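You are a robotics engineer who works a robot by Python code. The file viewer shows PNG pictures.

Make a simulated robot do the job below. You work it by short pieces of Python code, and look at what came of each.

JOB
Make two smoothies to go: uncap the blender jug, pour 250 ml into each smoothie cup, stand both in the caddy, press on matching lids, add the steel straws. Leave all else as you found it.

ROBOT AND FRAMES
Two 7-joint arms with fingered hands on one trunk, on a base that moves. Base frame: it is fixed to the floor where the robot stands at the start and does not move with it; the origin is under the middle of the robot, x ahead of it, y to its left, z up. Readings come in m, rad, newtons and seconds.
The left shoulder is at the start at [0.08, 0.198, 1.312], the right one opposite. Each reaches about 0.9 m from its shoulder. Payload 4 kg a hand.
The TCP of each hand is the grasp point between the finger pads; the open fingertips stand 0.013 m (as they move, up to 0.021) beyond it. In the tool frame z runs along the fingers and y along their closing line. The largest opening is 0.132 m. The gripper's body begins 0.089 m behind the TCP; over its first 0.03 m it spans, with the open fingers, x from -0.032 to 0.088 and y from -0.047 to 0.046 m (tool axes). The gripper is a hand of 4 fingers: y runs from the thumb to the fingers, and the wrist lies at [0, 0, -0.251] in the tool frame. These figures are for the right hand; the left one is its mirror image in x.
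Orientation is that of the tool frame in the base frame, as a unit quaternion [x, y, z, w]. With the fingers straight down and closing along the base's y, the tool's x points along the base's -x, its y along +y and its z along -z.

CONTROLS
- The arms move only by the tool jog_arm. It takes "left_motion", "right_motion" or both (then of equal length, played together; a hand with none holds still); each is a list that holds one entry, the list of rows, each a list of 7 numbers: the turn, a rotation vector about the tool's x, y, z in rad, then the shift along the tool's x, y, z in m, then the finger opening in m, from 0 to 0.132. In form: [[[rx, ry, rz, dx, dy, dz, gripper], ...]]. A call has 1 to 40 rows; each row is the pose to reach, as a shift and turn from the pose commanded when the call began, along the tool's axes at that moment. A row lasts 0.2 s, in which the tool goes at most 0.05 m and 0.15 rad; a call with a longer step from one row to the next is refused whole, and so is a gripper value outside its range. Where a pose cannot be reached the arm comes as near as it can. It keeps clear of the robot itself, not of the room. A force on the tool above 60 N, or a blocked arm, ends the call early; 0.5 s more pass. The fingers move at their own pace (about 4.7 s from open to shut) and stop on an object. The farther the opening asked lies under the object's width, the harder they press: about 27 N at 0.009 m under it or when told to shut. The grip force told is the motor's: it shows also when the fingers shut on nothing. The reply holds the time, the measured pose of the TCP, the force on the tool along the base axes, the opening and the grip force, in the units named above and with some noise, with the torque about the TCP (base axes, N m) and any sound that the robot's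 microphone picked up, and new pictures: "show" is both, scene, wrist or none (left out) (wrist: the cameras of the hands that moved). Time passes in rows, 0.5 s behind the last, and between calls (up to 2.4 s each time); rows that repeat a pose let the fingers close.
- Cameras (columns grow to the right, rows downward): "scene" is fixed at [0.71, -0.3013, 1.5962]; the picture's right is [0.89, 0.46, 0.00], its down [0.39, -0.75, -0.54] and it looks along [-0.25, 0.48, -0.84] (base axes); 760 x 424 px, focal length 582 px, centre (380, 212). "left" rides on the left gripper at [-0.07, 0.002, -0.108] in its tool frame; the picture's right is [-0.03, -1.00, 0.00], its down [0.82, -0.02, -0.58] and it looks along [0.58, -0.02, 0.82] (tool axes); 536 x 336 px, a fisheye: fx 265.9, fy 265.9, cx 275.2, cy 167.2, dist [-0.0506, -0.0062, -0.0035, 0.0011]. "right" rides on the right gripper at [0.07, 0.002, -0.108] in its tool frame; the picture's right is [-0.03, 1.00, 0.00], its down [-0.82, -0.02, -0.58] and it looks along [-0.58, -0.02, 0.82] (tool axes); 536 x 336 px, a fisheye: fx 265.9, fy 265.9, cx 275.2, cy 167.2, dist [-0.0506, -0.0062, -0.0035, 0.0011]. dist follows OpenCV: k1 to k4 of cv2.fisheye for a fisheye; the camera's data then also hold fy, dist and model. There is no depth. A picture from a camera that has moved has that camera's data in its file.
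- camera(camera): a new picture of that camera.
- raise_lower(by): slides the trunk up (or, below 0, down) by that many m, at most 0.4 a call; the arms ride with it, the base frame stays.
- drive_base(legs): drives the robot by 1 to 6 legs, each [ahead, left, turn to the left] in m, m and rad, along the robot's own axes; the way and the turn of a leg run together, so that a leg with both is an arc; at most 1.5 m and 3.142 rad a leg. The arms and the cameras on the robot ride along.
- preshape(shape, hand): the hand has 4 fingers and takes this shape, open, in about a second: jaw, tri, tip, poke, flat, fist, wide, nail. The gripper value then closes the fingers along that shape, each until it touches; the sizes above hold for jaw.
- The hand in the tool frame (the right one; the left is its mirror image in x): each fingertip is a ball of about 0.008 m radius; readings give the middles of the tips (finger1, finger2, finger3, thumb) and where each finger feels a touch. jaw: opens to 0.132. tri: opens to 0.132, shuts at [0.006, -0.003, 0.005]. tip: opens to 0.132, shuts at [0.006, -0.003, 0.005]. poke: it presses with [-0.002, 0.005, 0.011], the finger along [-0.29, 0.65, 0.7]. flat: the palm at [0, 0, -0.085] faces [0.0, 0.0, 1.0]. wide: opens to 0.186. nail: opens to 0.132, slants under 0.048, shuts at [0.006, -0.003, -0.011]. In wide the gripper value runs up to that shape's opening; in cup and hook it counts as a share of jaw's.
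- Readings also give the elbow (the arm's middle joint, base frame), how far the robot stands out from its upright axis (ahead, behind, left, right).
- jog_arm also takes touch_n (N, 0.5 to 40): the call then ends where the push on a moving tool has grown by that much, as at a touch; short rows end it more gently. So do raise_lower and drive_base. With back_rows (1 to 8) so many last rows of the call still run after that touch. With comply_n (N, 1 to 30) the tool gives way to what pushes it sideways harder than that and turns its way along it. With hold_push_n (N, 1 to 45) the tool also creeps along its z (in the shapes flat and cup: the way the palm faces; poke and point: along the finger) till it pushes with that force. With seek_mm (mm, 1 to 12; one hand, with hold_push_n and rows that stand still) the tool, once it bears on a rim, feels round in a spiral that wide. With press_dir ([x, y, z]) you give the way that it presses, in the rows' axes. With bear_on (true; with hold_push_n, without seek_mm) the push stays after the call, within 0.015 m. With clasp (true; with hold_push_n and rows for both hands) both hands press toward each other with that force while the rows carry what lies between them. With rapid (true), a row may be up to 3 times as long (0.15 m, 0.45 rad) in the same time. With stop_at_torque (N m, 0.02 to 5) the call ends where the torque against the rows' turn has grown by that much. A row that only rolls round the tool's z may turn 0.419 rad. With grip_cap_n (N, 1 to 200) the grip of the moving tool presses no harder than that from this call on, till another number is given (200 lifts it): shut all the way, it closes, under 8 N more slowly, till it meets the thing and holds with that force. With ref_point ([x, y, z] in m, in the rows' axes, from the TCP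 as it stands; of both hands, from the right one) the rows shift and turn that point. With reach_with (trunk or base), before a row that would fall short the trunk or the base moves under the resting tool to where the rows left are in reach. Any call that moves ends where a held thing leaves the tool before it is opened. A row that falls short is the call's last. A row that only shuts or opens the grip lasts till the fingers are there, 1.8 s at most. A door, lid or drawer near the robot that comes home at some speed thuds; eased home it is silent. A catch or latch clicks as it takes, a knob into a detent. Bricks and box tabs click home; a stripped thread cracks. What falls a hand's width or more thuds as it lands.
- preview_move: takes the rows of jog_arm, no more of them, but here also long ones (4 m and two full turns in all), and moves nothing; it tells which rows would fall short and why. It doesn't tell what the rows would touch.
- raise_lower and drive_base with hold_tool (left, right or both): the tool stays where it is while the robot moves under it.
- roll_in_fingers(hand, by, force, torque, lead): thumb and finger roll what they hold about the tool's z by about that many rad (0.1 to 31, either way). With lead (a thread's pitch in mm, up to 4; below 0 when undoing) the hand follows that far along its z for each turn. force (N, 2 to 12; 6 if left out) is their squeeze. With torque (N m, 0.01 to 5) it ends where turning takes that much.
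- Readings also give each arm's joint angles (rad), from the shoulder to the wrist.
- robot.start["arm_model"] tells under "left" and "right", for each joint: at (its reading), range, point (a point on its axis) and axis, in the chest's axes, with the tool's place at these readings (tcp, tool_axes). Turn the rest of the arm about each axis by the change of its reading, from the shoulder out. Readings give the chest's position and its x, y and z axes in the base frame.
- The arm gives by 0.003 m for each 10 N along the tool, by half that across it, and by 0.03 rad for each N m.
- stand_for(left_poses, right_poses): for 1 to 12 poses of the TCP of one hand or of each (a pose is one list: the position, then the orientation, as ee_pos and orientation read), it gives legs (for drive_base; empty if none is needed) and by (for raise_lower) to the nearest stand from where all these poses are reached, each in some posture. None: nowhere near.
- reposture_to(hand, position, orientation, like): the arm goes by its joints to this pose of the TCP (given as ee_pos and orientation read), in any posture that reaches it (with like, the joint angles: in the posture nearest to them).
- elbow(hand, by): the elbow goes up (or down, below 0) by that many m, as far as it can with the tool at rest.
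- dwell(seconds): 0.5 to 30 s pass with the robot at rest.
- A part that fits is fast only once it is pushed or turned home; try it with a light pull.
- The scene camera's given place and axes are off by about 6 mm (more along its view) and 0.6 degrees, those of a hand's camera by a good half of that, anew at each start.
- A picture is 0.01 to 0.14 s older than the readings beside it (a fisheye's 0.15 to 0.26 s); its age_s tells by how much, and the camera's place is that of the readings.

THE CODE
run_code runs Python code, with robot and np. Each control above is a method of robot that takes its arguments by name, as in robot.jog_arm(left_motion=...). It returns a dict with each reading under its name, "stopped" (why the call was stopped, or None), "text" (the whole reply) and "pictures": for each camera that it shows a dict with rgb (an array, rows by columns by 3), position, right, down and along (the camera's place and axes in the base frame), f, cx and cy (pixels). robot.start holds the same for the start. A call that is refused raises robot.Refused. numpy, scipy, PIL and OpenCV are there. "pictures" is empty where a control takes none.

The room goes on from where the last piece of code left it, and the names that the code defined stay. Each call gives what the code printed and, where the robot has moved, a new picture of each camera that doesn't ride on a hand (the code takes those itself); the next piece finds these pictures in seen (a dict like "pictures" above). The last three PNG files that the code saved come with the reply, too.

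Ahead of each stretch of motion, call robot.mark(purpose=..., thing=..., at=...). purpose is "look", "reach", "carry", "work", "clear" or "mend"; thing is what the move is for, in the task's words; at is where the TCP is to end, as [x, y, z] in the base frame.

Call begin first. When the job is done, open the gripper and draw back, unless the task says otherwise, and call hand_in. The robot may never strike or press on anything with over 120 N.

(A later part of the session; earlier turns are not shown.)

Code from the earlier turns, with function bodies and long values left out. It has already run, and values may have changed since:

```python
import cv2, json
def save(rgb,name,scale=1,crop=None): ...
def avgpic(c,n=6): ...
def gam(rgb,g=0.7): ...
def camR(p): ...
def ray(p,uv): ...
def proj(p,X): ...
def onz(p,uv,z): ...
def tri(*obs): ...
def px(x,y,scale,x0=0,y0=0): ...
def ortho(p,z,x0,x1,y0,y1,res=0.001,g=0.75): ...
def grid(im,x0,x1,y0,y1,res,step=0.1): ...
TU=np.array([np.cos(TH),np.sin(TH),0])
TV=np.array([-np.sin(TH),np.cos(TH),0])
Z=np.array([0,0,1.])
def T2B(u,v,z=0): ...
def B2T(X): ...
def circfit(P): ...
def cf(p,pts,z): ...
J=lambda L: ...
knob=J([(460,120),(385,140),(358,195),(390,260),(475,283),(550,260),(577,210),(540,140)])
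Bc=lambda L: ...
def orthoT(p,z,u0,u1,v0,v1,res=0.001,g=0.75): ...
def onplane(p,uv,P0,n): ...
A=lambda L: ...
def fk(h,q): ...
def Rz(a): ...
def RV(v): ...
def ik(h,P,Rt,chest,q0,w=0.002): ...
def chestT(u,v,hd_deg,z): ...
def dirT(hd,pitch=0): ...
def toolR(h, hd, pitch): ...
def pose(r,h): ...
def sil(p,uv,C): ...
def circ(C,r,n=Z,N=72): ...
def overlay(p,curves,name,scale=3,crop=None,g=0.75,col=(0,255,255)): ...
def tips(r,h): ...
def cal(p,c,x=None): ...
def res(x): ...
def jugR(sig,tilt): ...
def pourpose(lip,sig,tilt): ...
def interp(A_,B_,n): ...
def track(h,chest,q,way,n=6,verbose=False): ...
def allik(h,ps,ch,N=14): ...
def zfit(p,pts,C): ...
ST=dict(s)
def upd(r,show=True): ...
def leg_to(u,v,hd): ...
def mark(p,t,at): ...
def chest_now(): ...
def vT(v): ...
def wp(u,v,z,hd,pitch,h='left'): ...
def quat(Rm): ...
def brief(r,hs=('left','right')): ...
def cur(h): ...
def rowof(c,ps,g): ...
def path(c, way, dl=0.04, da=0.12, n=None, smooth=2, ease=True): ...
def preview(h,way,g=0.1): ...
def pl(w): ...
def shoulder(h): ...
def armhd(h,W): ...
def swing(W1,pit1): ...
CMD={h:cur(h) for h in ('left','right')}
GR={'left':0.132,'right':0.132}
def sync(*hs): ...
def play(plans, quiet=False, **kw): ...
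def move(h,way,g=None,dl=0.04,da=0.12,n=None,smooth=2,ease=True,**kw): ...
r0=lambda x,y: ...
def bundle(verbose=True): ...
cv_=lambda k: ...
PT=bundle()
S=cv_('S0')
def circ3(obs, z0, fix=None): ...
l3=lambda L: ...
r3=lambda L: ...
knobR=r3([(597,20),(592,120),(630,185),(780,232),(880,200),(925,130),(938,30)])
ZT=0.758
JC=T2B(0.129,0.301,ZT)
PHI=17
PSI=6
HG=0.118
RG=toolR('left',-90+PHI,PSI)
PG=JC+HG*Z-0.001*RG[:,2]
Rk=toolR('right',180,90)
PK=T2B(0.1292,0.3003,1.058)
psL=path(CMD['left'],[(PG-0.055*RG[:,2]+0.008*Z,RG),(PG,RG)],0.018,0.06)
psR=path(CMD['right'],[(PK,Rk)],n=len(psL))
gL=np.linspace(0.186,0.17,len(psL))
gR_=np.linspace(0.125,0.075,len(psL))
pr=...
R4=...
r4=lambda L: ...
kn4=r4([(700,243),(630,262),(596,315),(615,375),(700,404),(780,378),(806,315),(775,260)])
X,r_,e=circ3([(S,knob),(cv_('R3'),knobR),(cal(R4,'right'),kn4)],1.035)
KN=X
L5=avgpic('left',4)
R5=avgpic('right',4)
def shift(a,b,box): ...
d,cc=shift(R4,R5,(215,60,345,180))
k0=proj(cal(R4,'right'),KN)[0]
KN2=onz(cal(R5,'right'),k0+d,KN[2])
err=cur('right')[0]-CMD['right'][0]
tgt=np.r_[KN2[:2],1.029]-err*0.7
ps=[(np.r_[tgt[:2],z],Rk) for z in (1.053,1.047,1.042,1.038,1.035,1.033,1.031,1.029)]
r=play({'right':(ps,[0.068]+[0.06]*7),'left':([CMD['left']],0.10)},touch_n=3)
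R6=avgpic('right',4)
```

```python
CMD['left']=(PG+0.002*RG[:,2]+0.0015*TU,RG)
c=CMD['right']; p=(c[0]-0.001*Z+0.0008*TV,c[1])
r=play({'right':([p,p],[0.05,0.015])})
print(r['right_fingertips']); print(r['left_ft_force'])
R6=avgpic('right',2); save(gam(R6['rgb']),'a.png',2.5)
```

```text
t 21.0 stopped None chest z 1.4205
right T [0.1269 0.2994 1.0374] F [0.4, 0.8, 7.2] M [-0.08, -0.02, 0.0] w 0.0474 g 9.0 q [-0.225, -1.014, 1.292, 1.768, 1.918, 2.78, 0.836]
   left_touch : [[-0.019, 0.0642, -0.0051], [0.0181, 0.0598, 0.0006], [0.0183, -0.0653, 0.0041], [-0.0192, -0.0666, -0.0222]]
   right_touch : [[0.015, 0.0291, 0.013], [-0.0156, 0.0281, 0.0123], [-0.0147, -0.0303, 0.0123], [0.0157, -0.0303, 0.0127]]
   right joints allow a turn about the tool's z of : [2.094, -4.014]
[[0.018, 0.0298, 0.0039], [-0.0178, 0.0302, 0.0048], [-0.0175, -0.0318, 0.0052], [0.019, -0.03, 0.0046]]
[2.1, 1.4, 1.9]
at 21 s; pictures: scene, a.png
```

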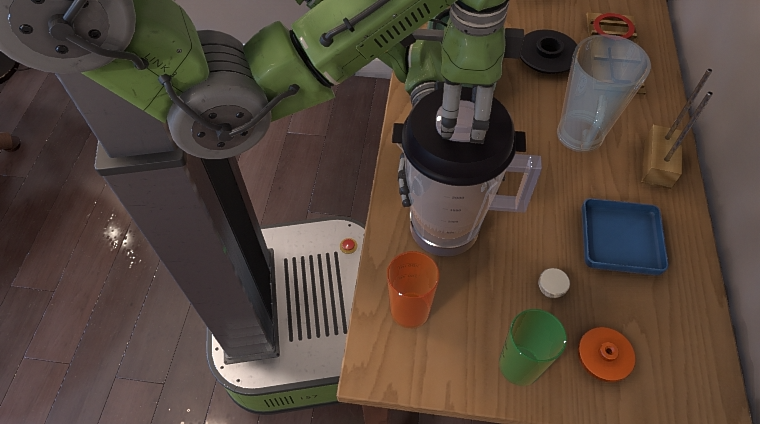

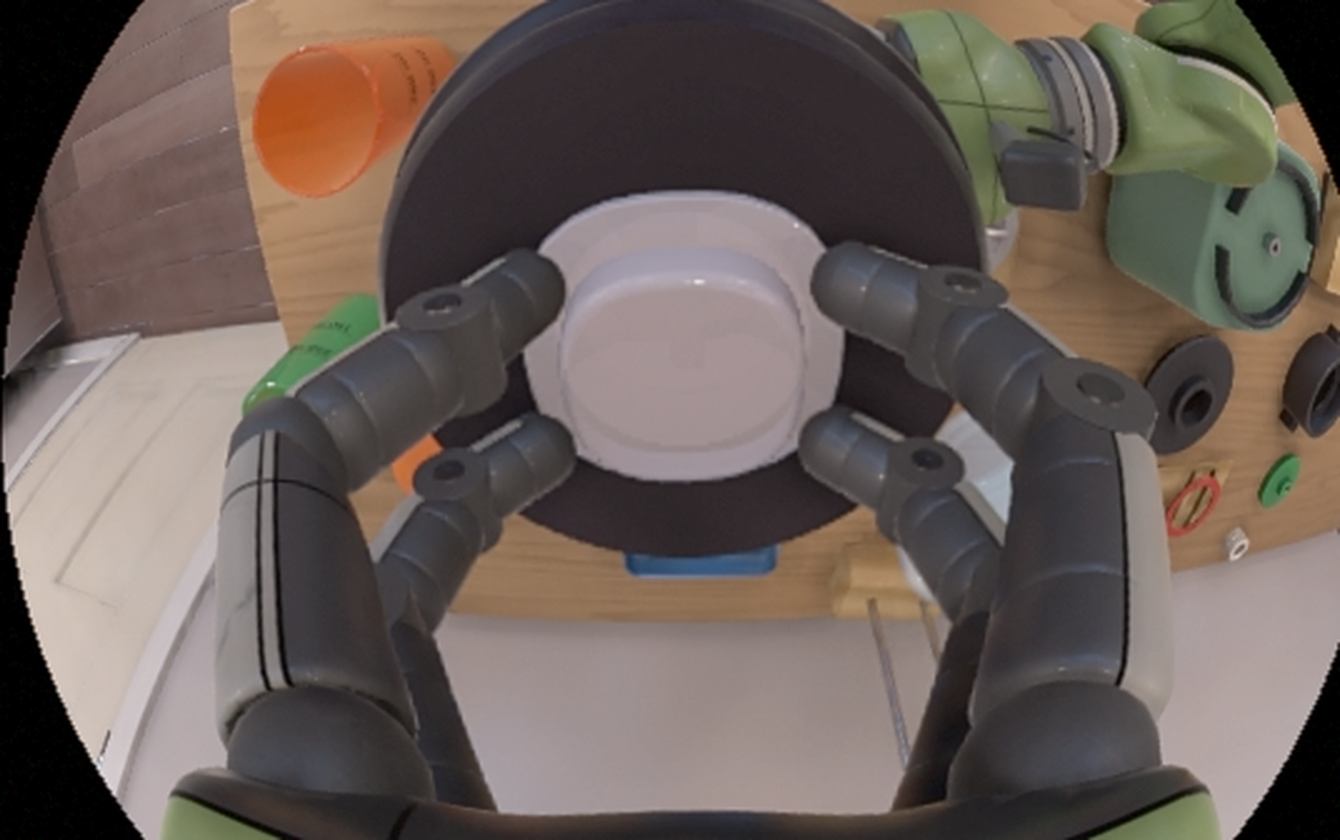

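```python
c=CMD['right']; p=(c[0]+0.0022*Z+0.0008*TU,c[1])
r=play({'right':([p]*5,0.015)})
print(r['right_fingertips']); print(r['left_ft_force'])
R6=avgpic('right',2); save(gam(R6['rgb']),'a.png',2.5)
```

```text
t 22.5 stopped None chest z 1.4204
right T [0.127  0.2995 1.0378] F [-1.3, -1.0, 4.3] M [-0.02, 0.03, 0.05] w 0.0459 g 21.4 q [-0.223, -1.016, 1.3, 1.761, 1.916, 2.784, 0.831]
   left_mean force : [2.75, 1.75, 1.12]
   left_touch : [[-0.019, 0.0639, -0.0044], [0.0177, 0.0602, -0.0004], [0.0182, -0.0656, 0.0048], [-0.019, -0.0663, -0.0217]]
   right_mean force : [-2.08, -0.96, 5.1]
   right_touch : [[0.0139, 0.0302, 0.0121], [-0.0137, 0.0294, 0.0122], [-0.0144, -0.0316, 0.013], [0.0147, -0.0322, 0.0131]]
   right joints allow a turn about the tool's z of : [2.094, -4.014]
[[0.0174, 0.0298, 0.0046], [-0.0178, 0.0302, 0.0048], [-0.0175, -0.0318, 0.0052], [0.0194, -0.0292, 0.0057]]
[1.8, 1.6, 0.9]
at 22 s; pictures: scene, a.png
```

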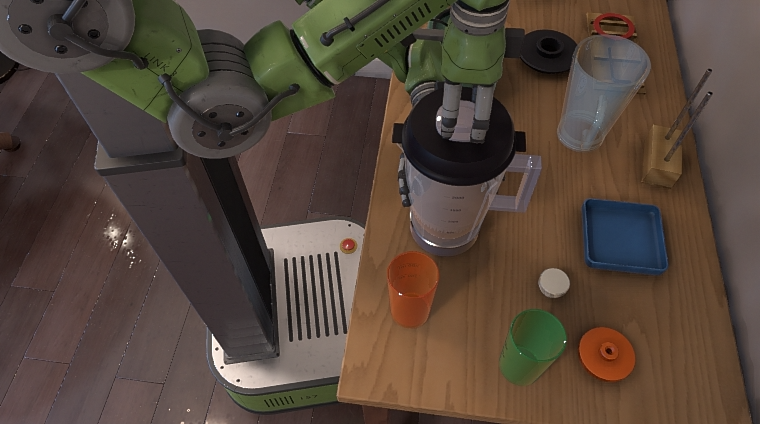

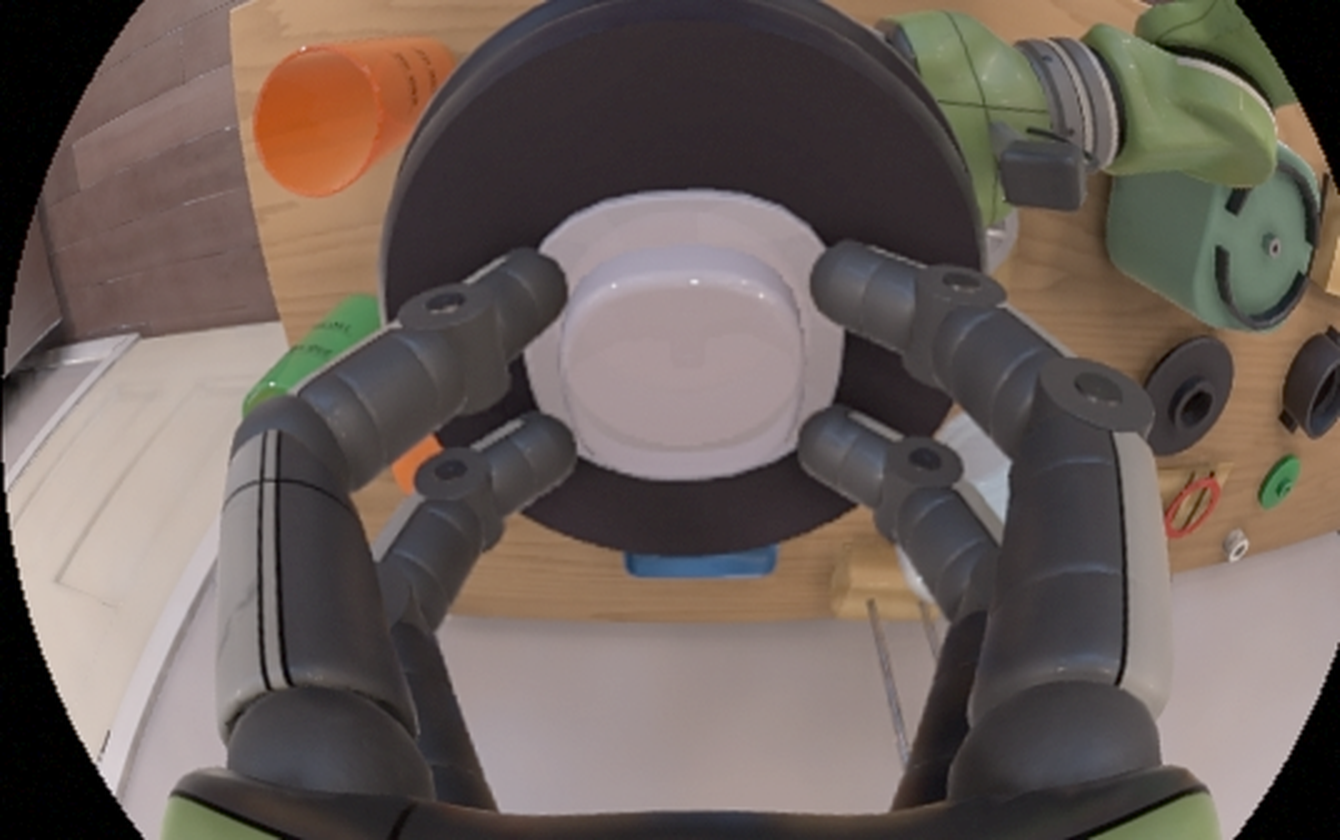

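```python
c=CMD['right']; p=(c[0]+0.0022*Z,c[1])
r=play({'right':([p]*5,0.015)})
print(r['right_fingertips']); print(r['left_ft_force'])
R7=avgpic('right',2); save(gam(R7['rgb']),'a.png',2.5)
S7=avgpic('scene',3); save(gam(S7['rgb'],0.55),'b.png',7,(390,60,540,200))
```

```text
t 23.6 stopped None chest z 1.4204
right T [0.1271 0.2993 1.0379] F [-2.7, -1.0, -4.0] M [0.06, -0.01, 0.05] w 0.0453 g 26.9 q [-0.222, -1.018, 1.304, 1.759, 1.916, 2.787, 0.829]
   left_mean force : [2.23, 1.49, 1.69]
   left_touch : [[-0.0184, 0.0629, -0.0051], [0.018, 0.0596, 0.0005], [0.0193, -0.0648, 0.0046], [-0.0192, -0.0667, -0.0216]]
   right_mean force : [-2.33, -0.46, -3.69]
   right_touch : [[0.0142, 0.03, 0.0138], [-0.013, 0.03, 0.0145], [-0.0139, -0.0316, 0.0143], [0.0155, -0.0324, 0.0129]]
   right joints allow a turn about the tool's z of : [2.094, -4.014]
[[0.0174, 0.0298, 0.0046], [-0.0178, 0.0302, 0.0048], [-0.0175, -0.0318, 0.0052], [0.0194, -0.0292, 0.0057]]
[2.4, 1.0, 2.3]
at 24 s; pictures: scene, a.png, b.png
```

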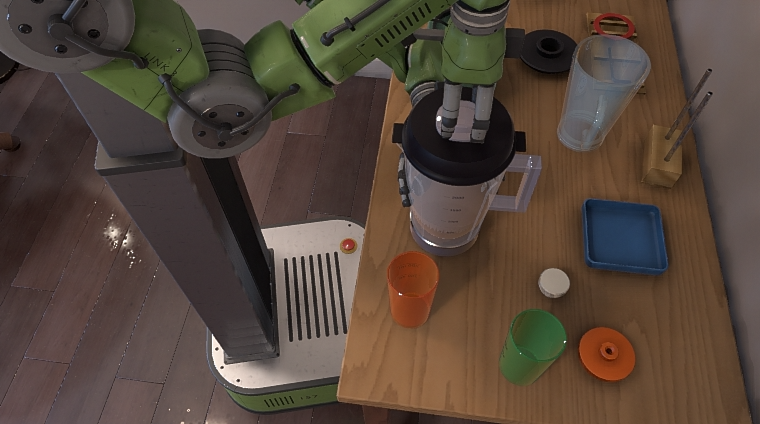

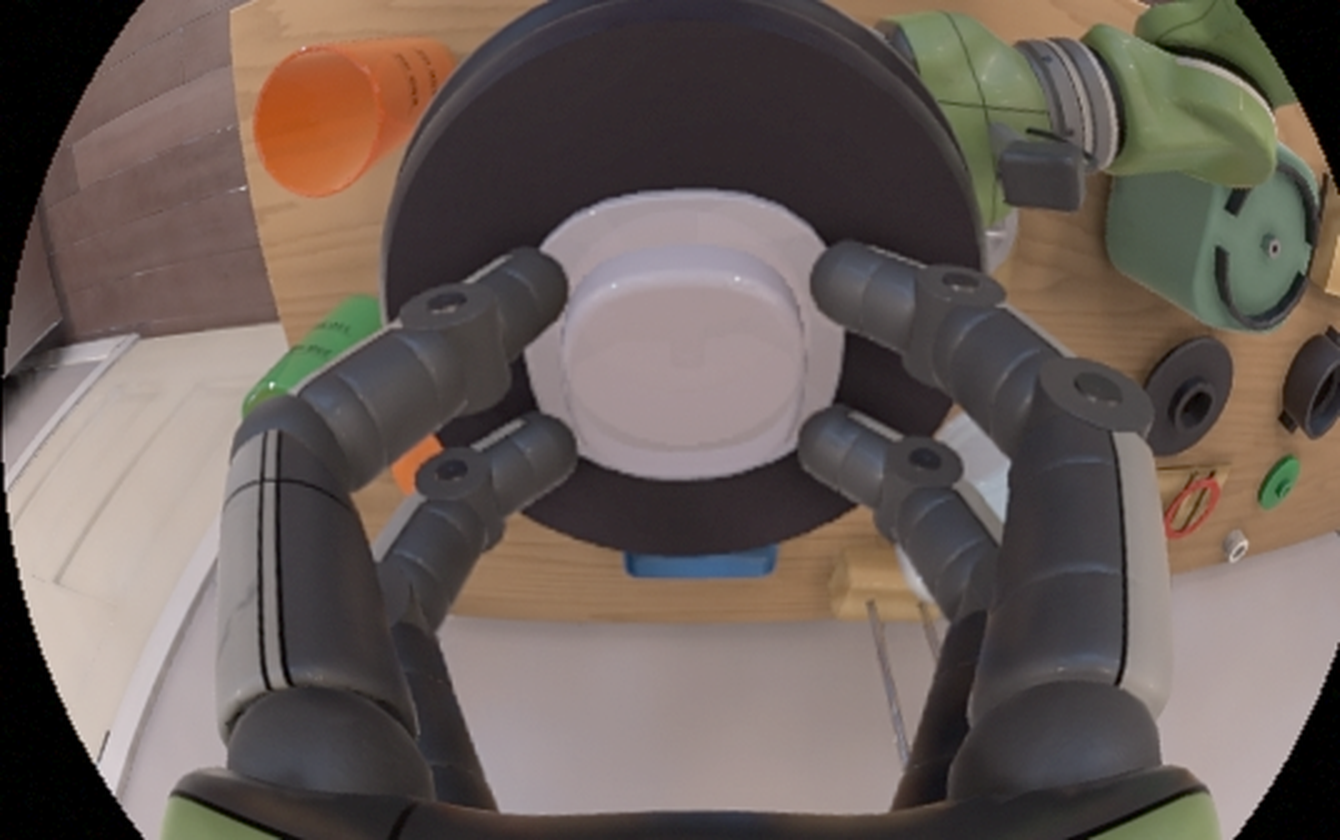

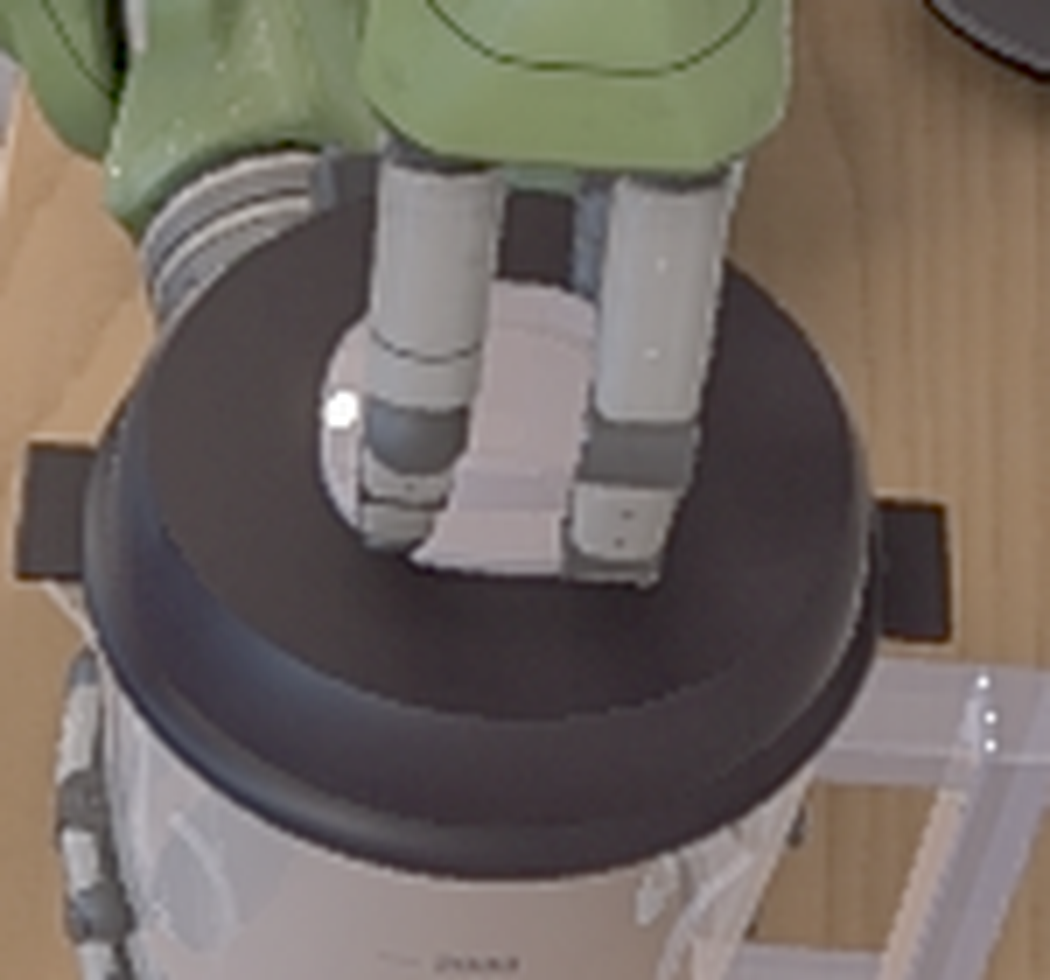

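```python
c=CMD['right']
mark('work','blender jug lid',c[0]+0.03*Z)
r=play({'right':([(c[0]+dz*Z,c[1]) for dz in (0.001,0.002,0.003,0.0045,0.006,0.008)],0.015)})
print(r['right_fingertips']); print(r['left_ft_force'],r['left_ee_pos'])
R8=avgpic('right',2); save(gam(R8['rgb']),'a.png',2.5)
S8=avgpic('scene',3); save(gam(S8['rgb'],0.55),'b.png',5,(380,60,560,270))
```

```text
t 25.7 stopped None chest z 1.4204
right T [0.1269 0.2981 1.0481] F [2.0, 2.6, -1.7] M [0.09, -0.07, 0.0] w 0.0454 g 27.1 q [-0.223, -1.058, 1.367, 1.747, 1.892, 2.812, 0.806]
   left_touch : [[-0.0199, 0.0632, -0.0043], [0.0179, 0.06, -0.0002], [0.0176, -0.0657, 0.005], [-0.0192, -0.0672, -0.0215]]
   right_touch : [[0.0146, 0.0294, 0.0138], [-0.0143, 0.0296, 0.0142], [-0.0139, -0.0318, 0.0142], [0.0155, -0.0315, 0.013]]
   right joints allow a turn about the tool's z of : [2.094, -3.84]
   heard : pop
[[0.0174, 0.0298, 0.0046], [-0.0178, 0.0302, 0.0048], [-0.0175, -0.0318, 0.0052], [0.0194, -0.0292, 0.0057]]
[1.6, -0.2, 3.7] [0.569, 0.1977, 0.8777]
at 26 s; pictures: scene, a.png, b.png
```

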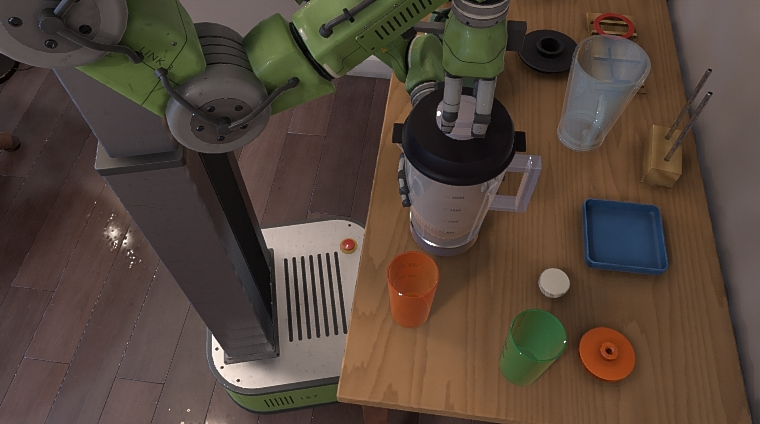

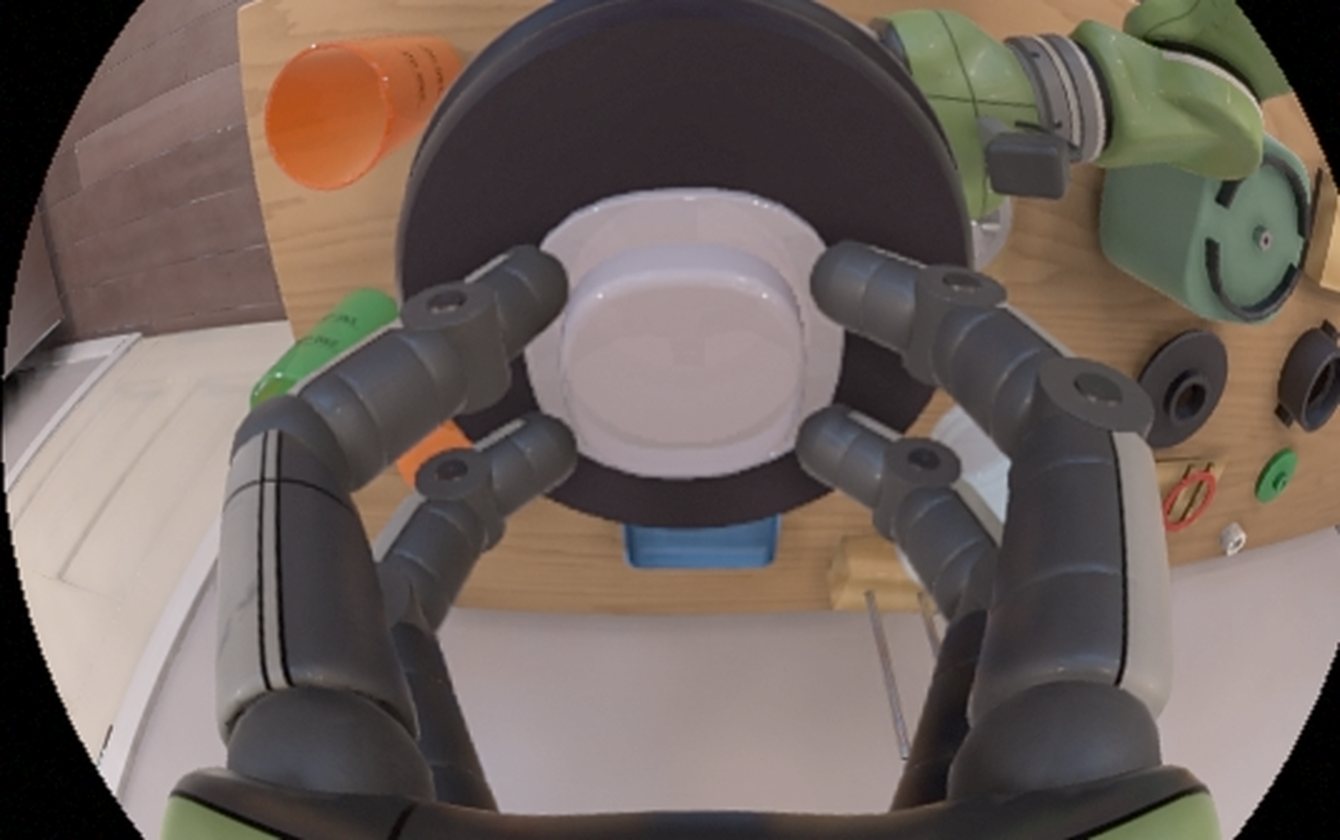

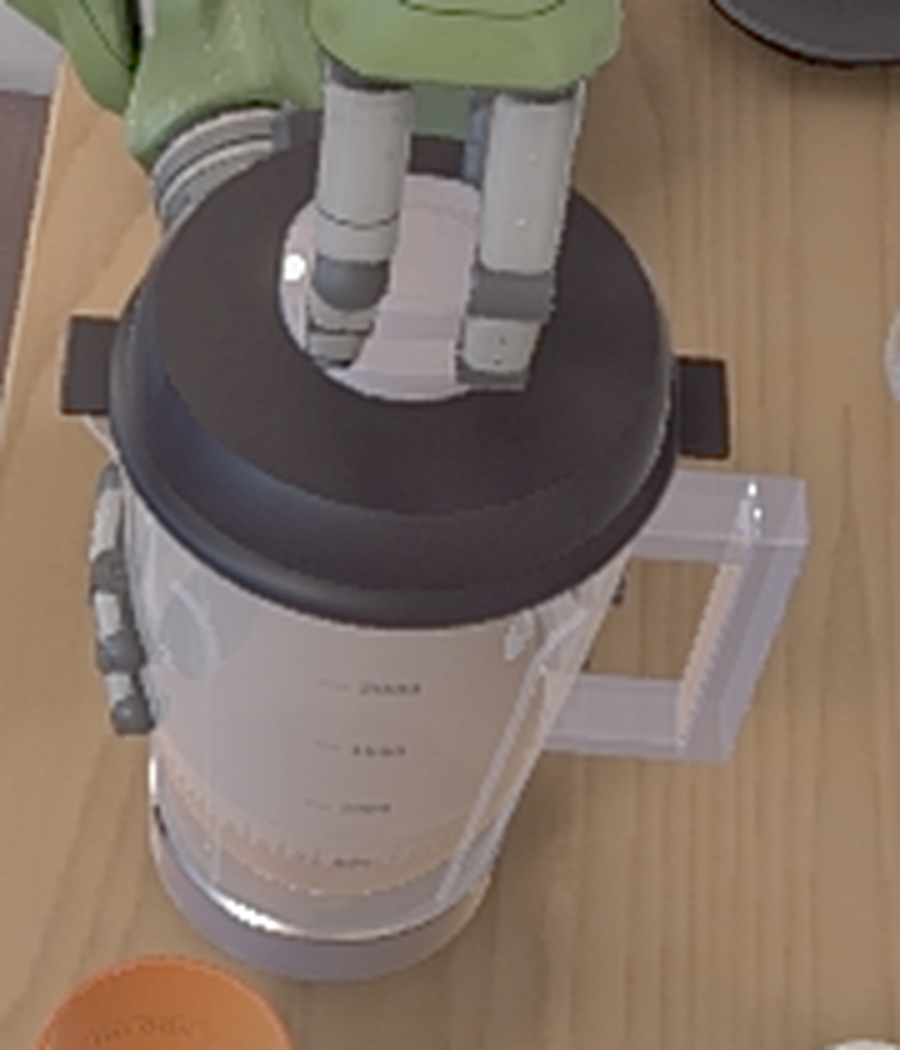

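```python
c=CMD['right']; print(B2T(c[0]))
mark('mend','filler cap of the blender jug lid',T2B(0.1271,0.2993,1.037))
p0=c[0]+0.0008*TV
r=play({'right':([(np.r_[p0[:2],z],c[1]) for z in (1.046,1.042,1.039,1.037,1.035,1.033,1.032)],0.015)})
print(r['left_ft_force'],r['left_ee_pos'])
R8=avgpic('right',2); save(gam(R8['rgb']),'a.png',2.5)
S8=avgpic('scene',3); save(gam(S8['rgb'],0.55),'b.png',7,(390,60,540,200))
```

```text
[0.129  0.2986 1.0485]
t 27.2 stopped None chest z 1.421
right T [0.1277 0.3    1.0384] F [-1.1, -3.0, 18.8] M [-0.21, 0.0, 0.01] w 0.0459 g 27.0 q [-0.227, -1.007, 1.288, 1.77, 1.913, 2.786, 0.833]
   left_touch : [[-0.0189, 0.0632, -0.0046], [0.0185, 0.0601, 0.0002], [0.0185, -0.0649, 0.0049], [-0.019, -0.0677, -0.0218]]
   right_touch : [[0.0136, 0.0292, 0.0136], [-0.0137, 0.0298, 0.0137], [-0.0138, -0.0323, 0.0138], [0.0144, -0.0307, 0.013]]
   right joints allow a turn about the tool's z of : [2.094, -4.014]
   heard : snap
[4.0, 3.3, 0.2] [0.5689, 0.1977, 0.8777]
at 27 s; pictures: scene, a.png, b.png
```

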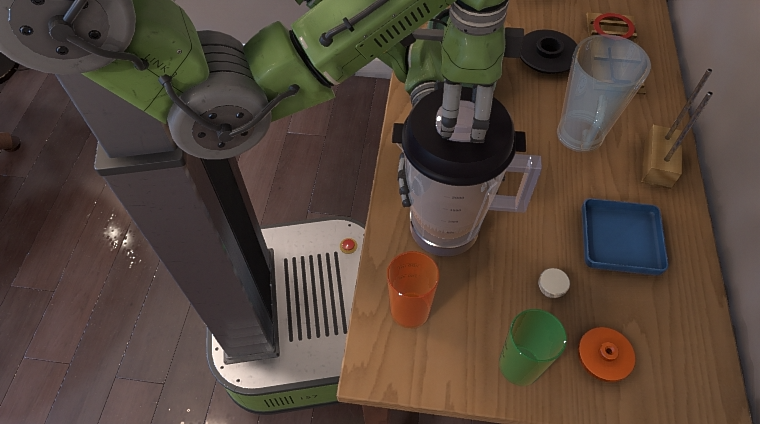

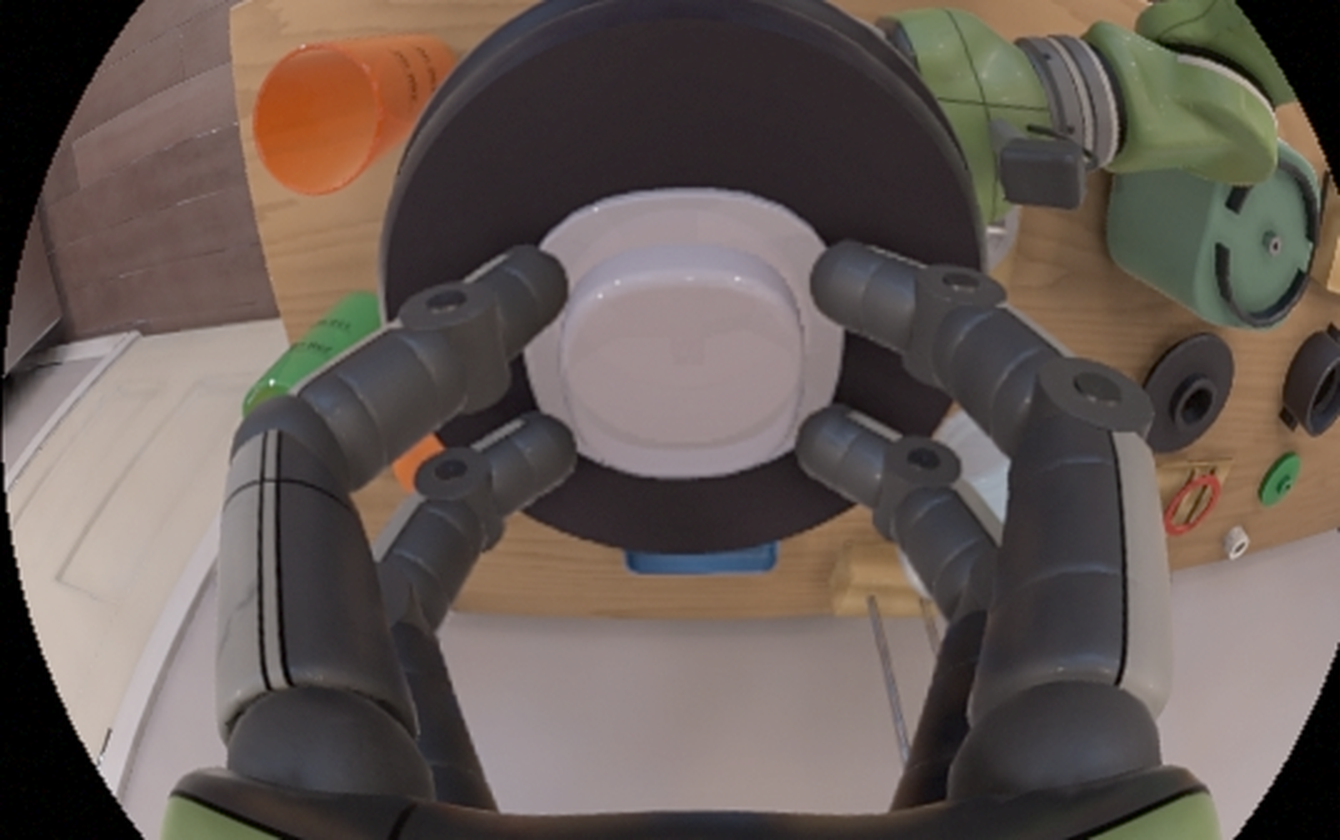

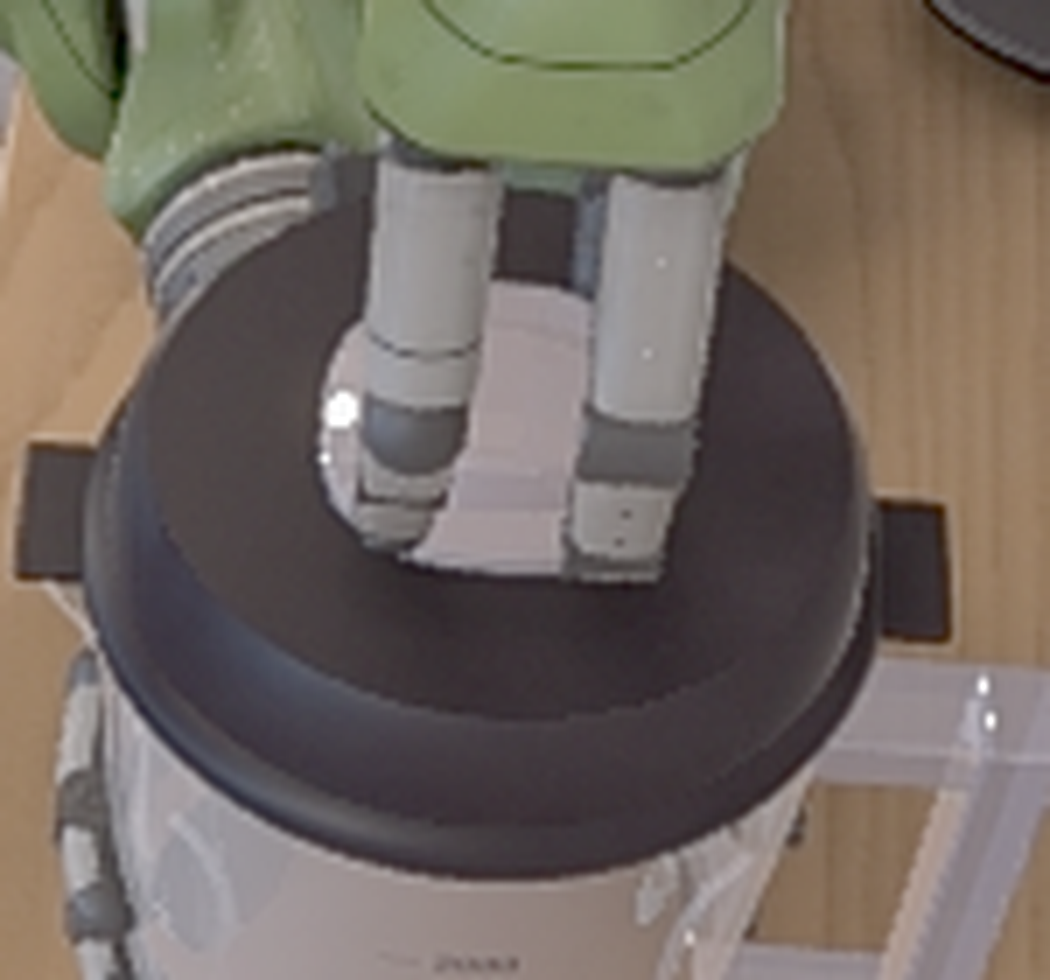

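```python
R0c=cv_('R0'); L3c=cv_('L3')
print('door bottom',[B2T(onz(R0c,px(*q,2),0)) for q in [(320,440),(503,392)]],'baseboard',[B2T(onz(R0c,px(*q,2),0)) for q in [(524,378),(558,369)]])
print('far edge',[B2T(onz(S,px(*q,2),ZT)) for q in [(1335,0),(1500,840)]])
for n,q in dict(bead=(1021,70),bead_bot=(1010,92),bead_top=(1000,48),side=(995,5),plug_bot=(950,160),plugL=(230,48),tab=(1092,95)).items(): print(n,np.array(sil(L3c,l3([q])[0],JC))+[0,ZT])
olrim=Bc([(1050,548),(985,570),(955,635),(990,720),(1090,762),(1155,740),(1181,680),(1140,585)])
OL=PT['olid']; print('orange lid',zfit(S,olrim,OL))
BT=(0.28,0.62,-0.03,0.42)
im=orthoT(S,0.778,*BT,res=0.0004)
f=lambda u,v:(int((BT[3]-v)/0.0004),int((BT[1]-u)/0.0004))
cv2.circle(im,f(0.492,0.138),int(0.078/0.0004),(0,255,255),1)
save(grid(im,*BT,0.0004,0.05),'a.png')
```

```text
door bottom [array([ 0.5711, -1.0225,  0.    ]), array([ 0.5904, -0.3788,  0.    ])] baseboard [array([ 0.5662, -0.3068,  0.    ]), array([ 0.5709, -0.2133,  0.    ])]
far edge [array([0.5854, 0.9473, 0.758 ]), array([0.5662, 0.033 , 0.758 ])]
bead [0.0779 0.991 ]
bead_bot [0.0766 0.9862]
bead_top [0.0736 0.9937]
side [0.0718 1.0015]
plug_bot [0.0681 0.9694]
plugL [0.0673 0.972 ]
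tab [0.0909 0.9918]
orange lid (np.float64(0.775), np.float64(0.0005788623442605411), np.float64(0.04008536518983273))
at 27 s; pictures: a.png
```

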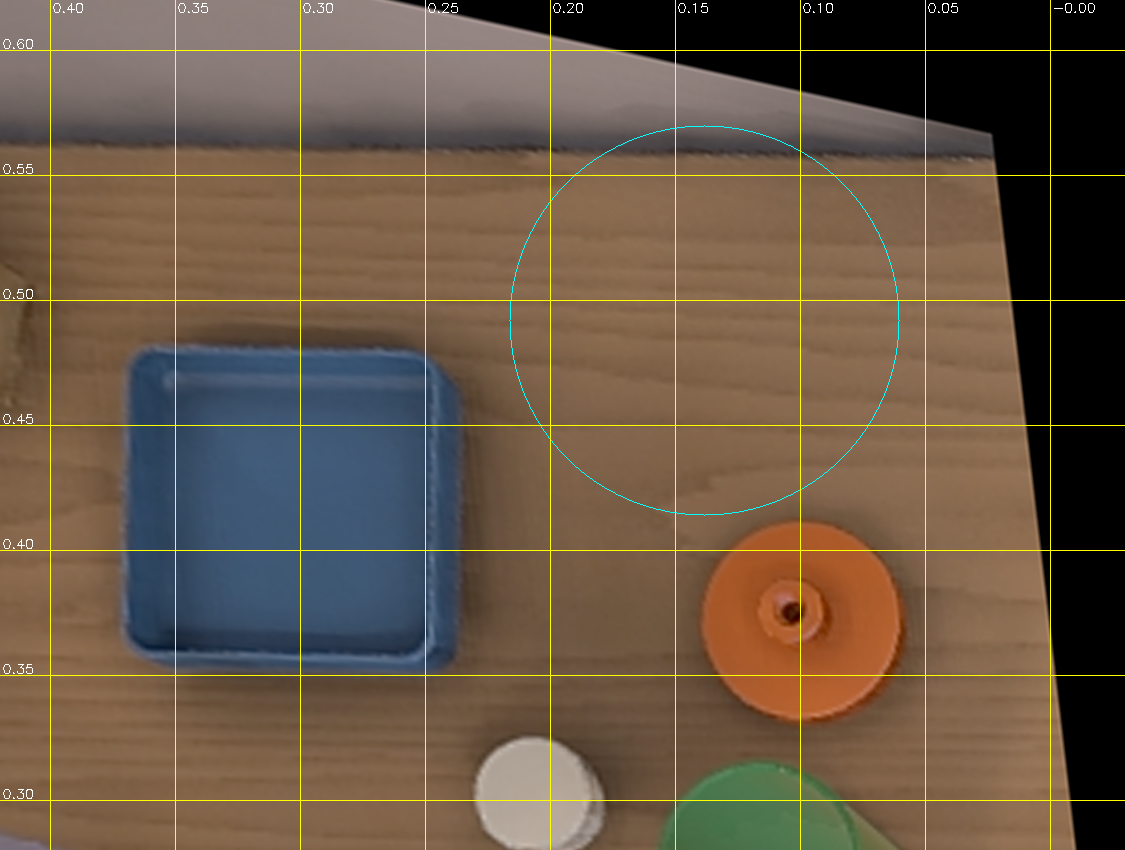

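```python
c=CMD['right']; LC=T2B(0.1283,0.2997,0.987); Rl=toolR('right',138,90)
mark('reach','blender jug lid',LC)
r=play({'right':([(np.r_[c[0][:2],z],c[1]) for z in (1.0375,1.0375,1.0375,1.044)],[0.015,0.058,0.062,0.068])})
r=brief(robot.preshape(shape='wide',hand='right'),('right',)); GR['right']=0.186; sync('right')
r=move('right',[(LC+0.035*Z,toolR('right',146,90)),(LC,Rl)],0.178,dl=0.012,da=0.14)
print(r['right_fingertips'])
R9=avgpic('right',3); S9=avgpic('scene',3)
save(gam(R9['rgb']),'a.png',2.5); save(gam(S9['rgb'],0.55),'b.png',6,(380,50,560,220))
```

```text
t 28.9 stopped None chest z 1.4219
right T [0.1291 0.3007 1.0437] F [0.0, -0.2, -0.7] M [-0.01, 0.01, 0.01] w 0.0674 g 0.1 q [-0.223, -1.035, 1.333, 1.754, 1.899, 2.806, 0.813]
   left_touch : [[-0.0194, 0.0629, -0.0053], [0.0188, 0.0606, -0.0009], [0.0187, -0.066, 0.0048], [-0.0191, -0.0663, -0.0219]]
   right joints allow a turn about the tool's z of : [2.094, -4.014]
t 29.8 stopped None chest z 1.4219
right T [0.1291 0.3004 1.0434] F [1.1, -0.7, -1.0] M [0.01, -0.01, 0.0] w 0.1738 g 0.0 q [-0.223, -1.035, 1.332, 1.754, 1.899, 2.806, 0.813]
   left_touch : [[-0.0186, 0.0626, -0.0055], [0.0185, 0.0594, -0.0001], [0.0182, -0.066, 0.0053], [-0.0191, -0.0661, -0.0221]]
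t 32.1 stopped None chest z 1.421
right T [0.1279 0.2998 0.9861] F [0.2, 0.1, 0.2] M [-0.02, -0.02, 0.0] w 0.1789 g 0.0 q [-0.227, -0.822, 0.951, 1.869, 2.023, 2.663, 1.681]
   left_touch : [[-0.0196, 0.0635, -0.0056], [0.0182, 0.06, -0.0001], [0.018, -0.0666, 0.0053], [-0.0192, -0.0669, -0.0213]]
   right joints allow a turn about the tool's z of : [1.396, -4.887]
[[0.0186, 0.097, -0.0085], [-0.0178, 0.0982, -0.0089], [-0.0183, -0.0979, -0.0102], [0.0179, -0.0973, -0.0108]]
at 32 s; pictures: scene, a.png, b.png
```

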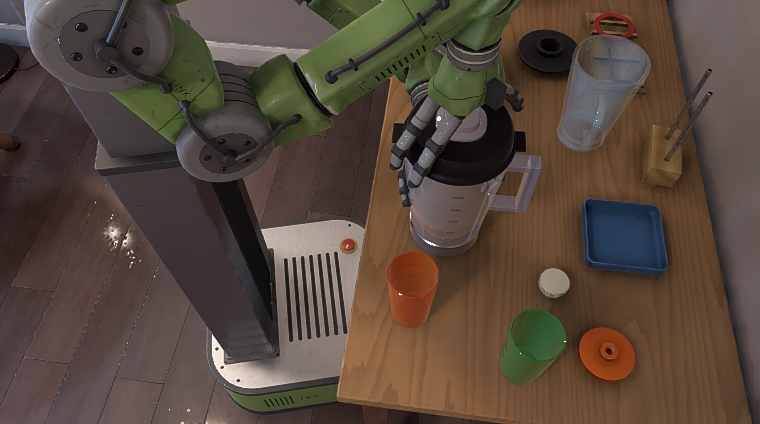

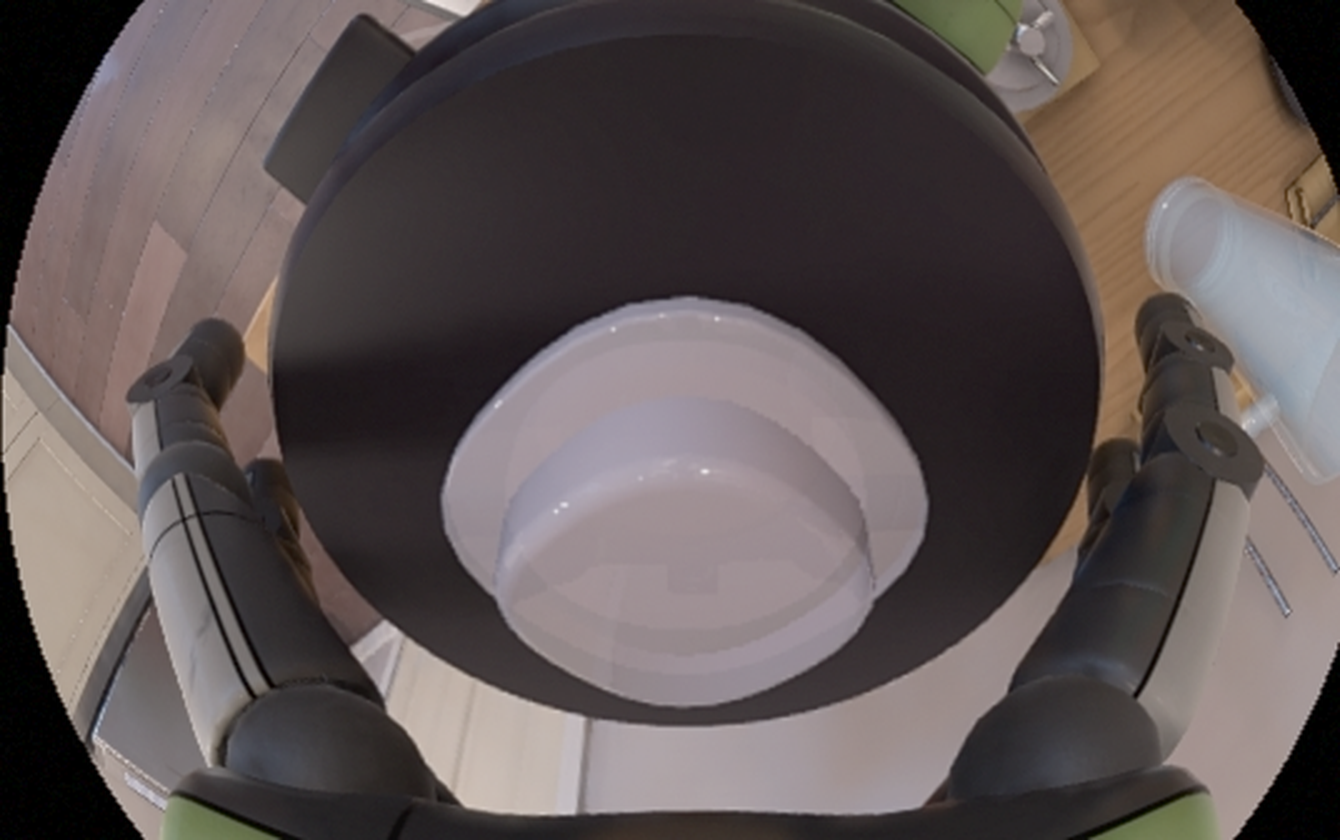

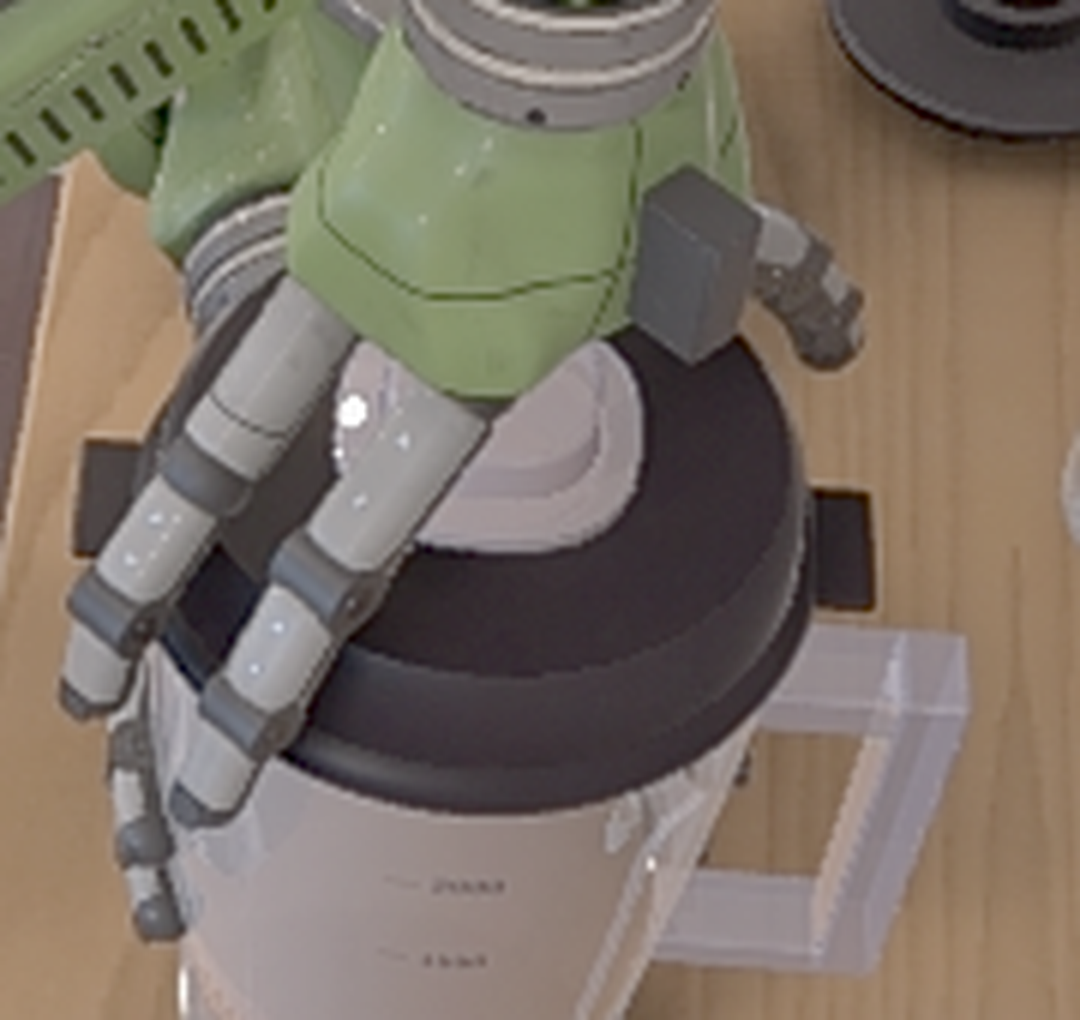

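```python
c=CMD['right']
r=play({'right':([c]*2,0.125)})
print(r['right_fingertips']); print(r['left_ft_force'])
```

```text
t 33.6 stopped None chest z 1.421
right T [0.1261 0.3015 0.9879] F [-0.7, -1.3, 4.3] M [-0.03, 0.05, -0.05] w 0.1516 g 8.4 q [-0.229, -0.822, 0.956, 1.868, 2.019, 2.667, 1.679]
   left_mean force : [2.38, 1.66, 2.05]
   left_touch : [[-0.0184, 0.0633, -0.0044], [0.0185, 0.0602, -0.0007], [0.0182, -0.0662, 0.0043], [-0.0183, -0.0667, -0.0219]]
   right_mean force : [-0.25, -0.77, 2.13]
   right_touch : [[0.0163, 0.0722, -0.0038], [-0.0175, 0.0738, -0.0043], [-0.0171, -0.0689, -0.0261], [0.0172, -0.0666, -0.0275]]
   right joints allow a turn about the tool's z of : [1.396, -4.887]
[[0.018, 0.0798, 0.0009], [-0.0179, 0.0806, 0.0018], [-0.0183, -0.0831, 0.0001], [0.0192, -0.0821, -0.0008]]
[1.9, 1.8, 2.3]
at 34 s; pictures: scene
```

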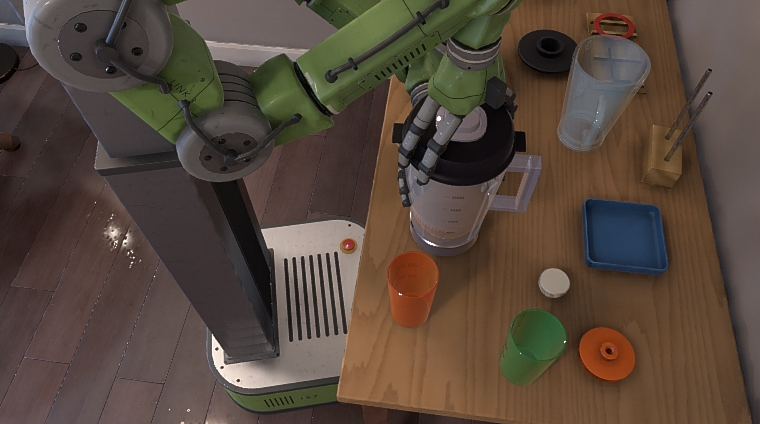

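```python
c=CMD['right']; mark('work','blender jug lid',c[0]+0.04*Z)
r=play({'right':([(c[0]+dz*Z,c[1]) for dz in (0,0,0,0,0,0.001,0.0025,0.004,0.006,0.008)],0.125)})
print(r['right_fingertips']); print(r['left_ft_force'],r['left_ee_pos'])
R10=avgpic('right',2); S9=avgpic('scene',3)
save(gam(R10['rgb']),'a.png',2); save(gam(S9['rgb'],0.55),'b.png',5,(380,50,560,270))
```

```text
t 36.1 stopped None chest z 1.4211
right T [0.1274 0.299  0.9951] F [0.2, 1.0, -2.1] M [0.01, -0.04, -0.01] w 0.1472 g 27.4 q [-0.225, -0.845, 0.997, 1.859, 1.997, 2.693, 1.653]
   left_touch : [[-0.0192, 0.0631, -0.0034], [0.0177, 0.0607, -0.0001], [0.0178, -0.0655, 0.0051], [-0.0189, -0.0672, -0.0218]]
   right_touch : [[0.0181, 0.0732, -0.0038], [-0.0172, 0.0742, -0.004], [-0.0176, -0.0761, -0.0032], [0.018, -0.0754, -0.0035]]
   right joints allow a turn about the tool's z of : [1.396, -4.887]
   heard : pop
[[0.0176, 0.0792, 0.0012], [-0.0182, 0.0788, 0.0008], [-0.0188, -0.0808, 0.0005], [0.019, -0.0801, 0.0015]]
[1.5, 1.0, 2.8] [0.5691, 0.1975, 0.8777]
at 36 s; pictures: scene, a.png, b.png
```

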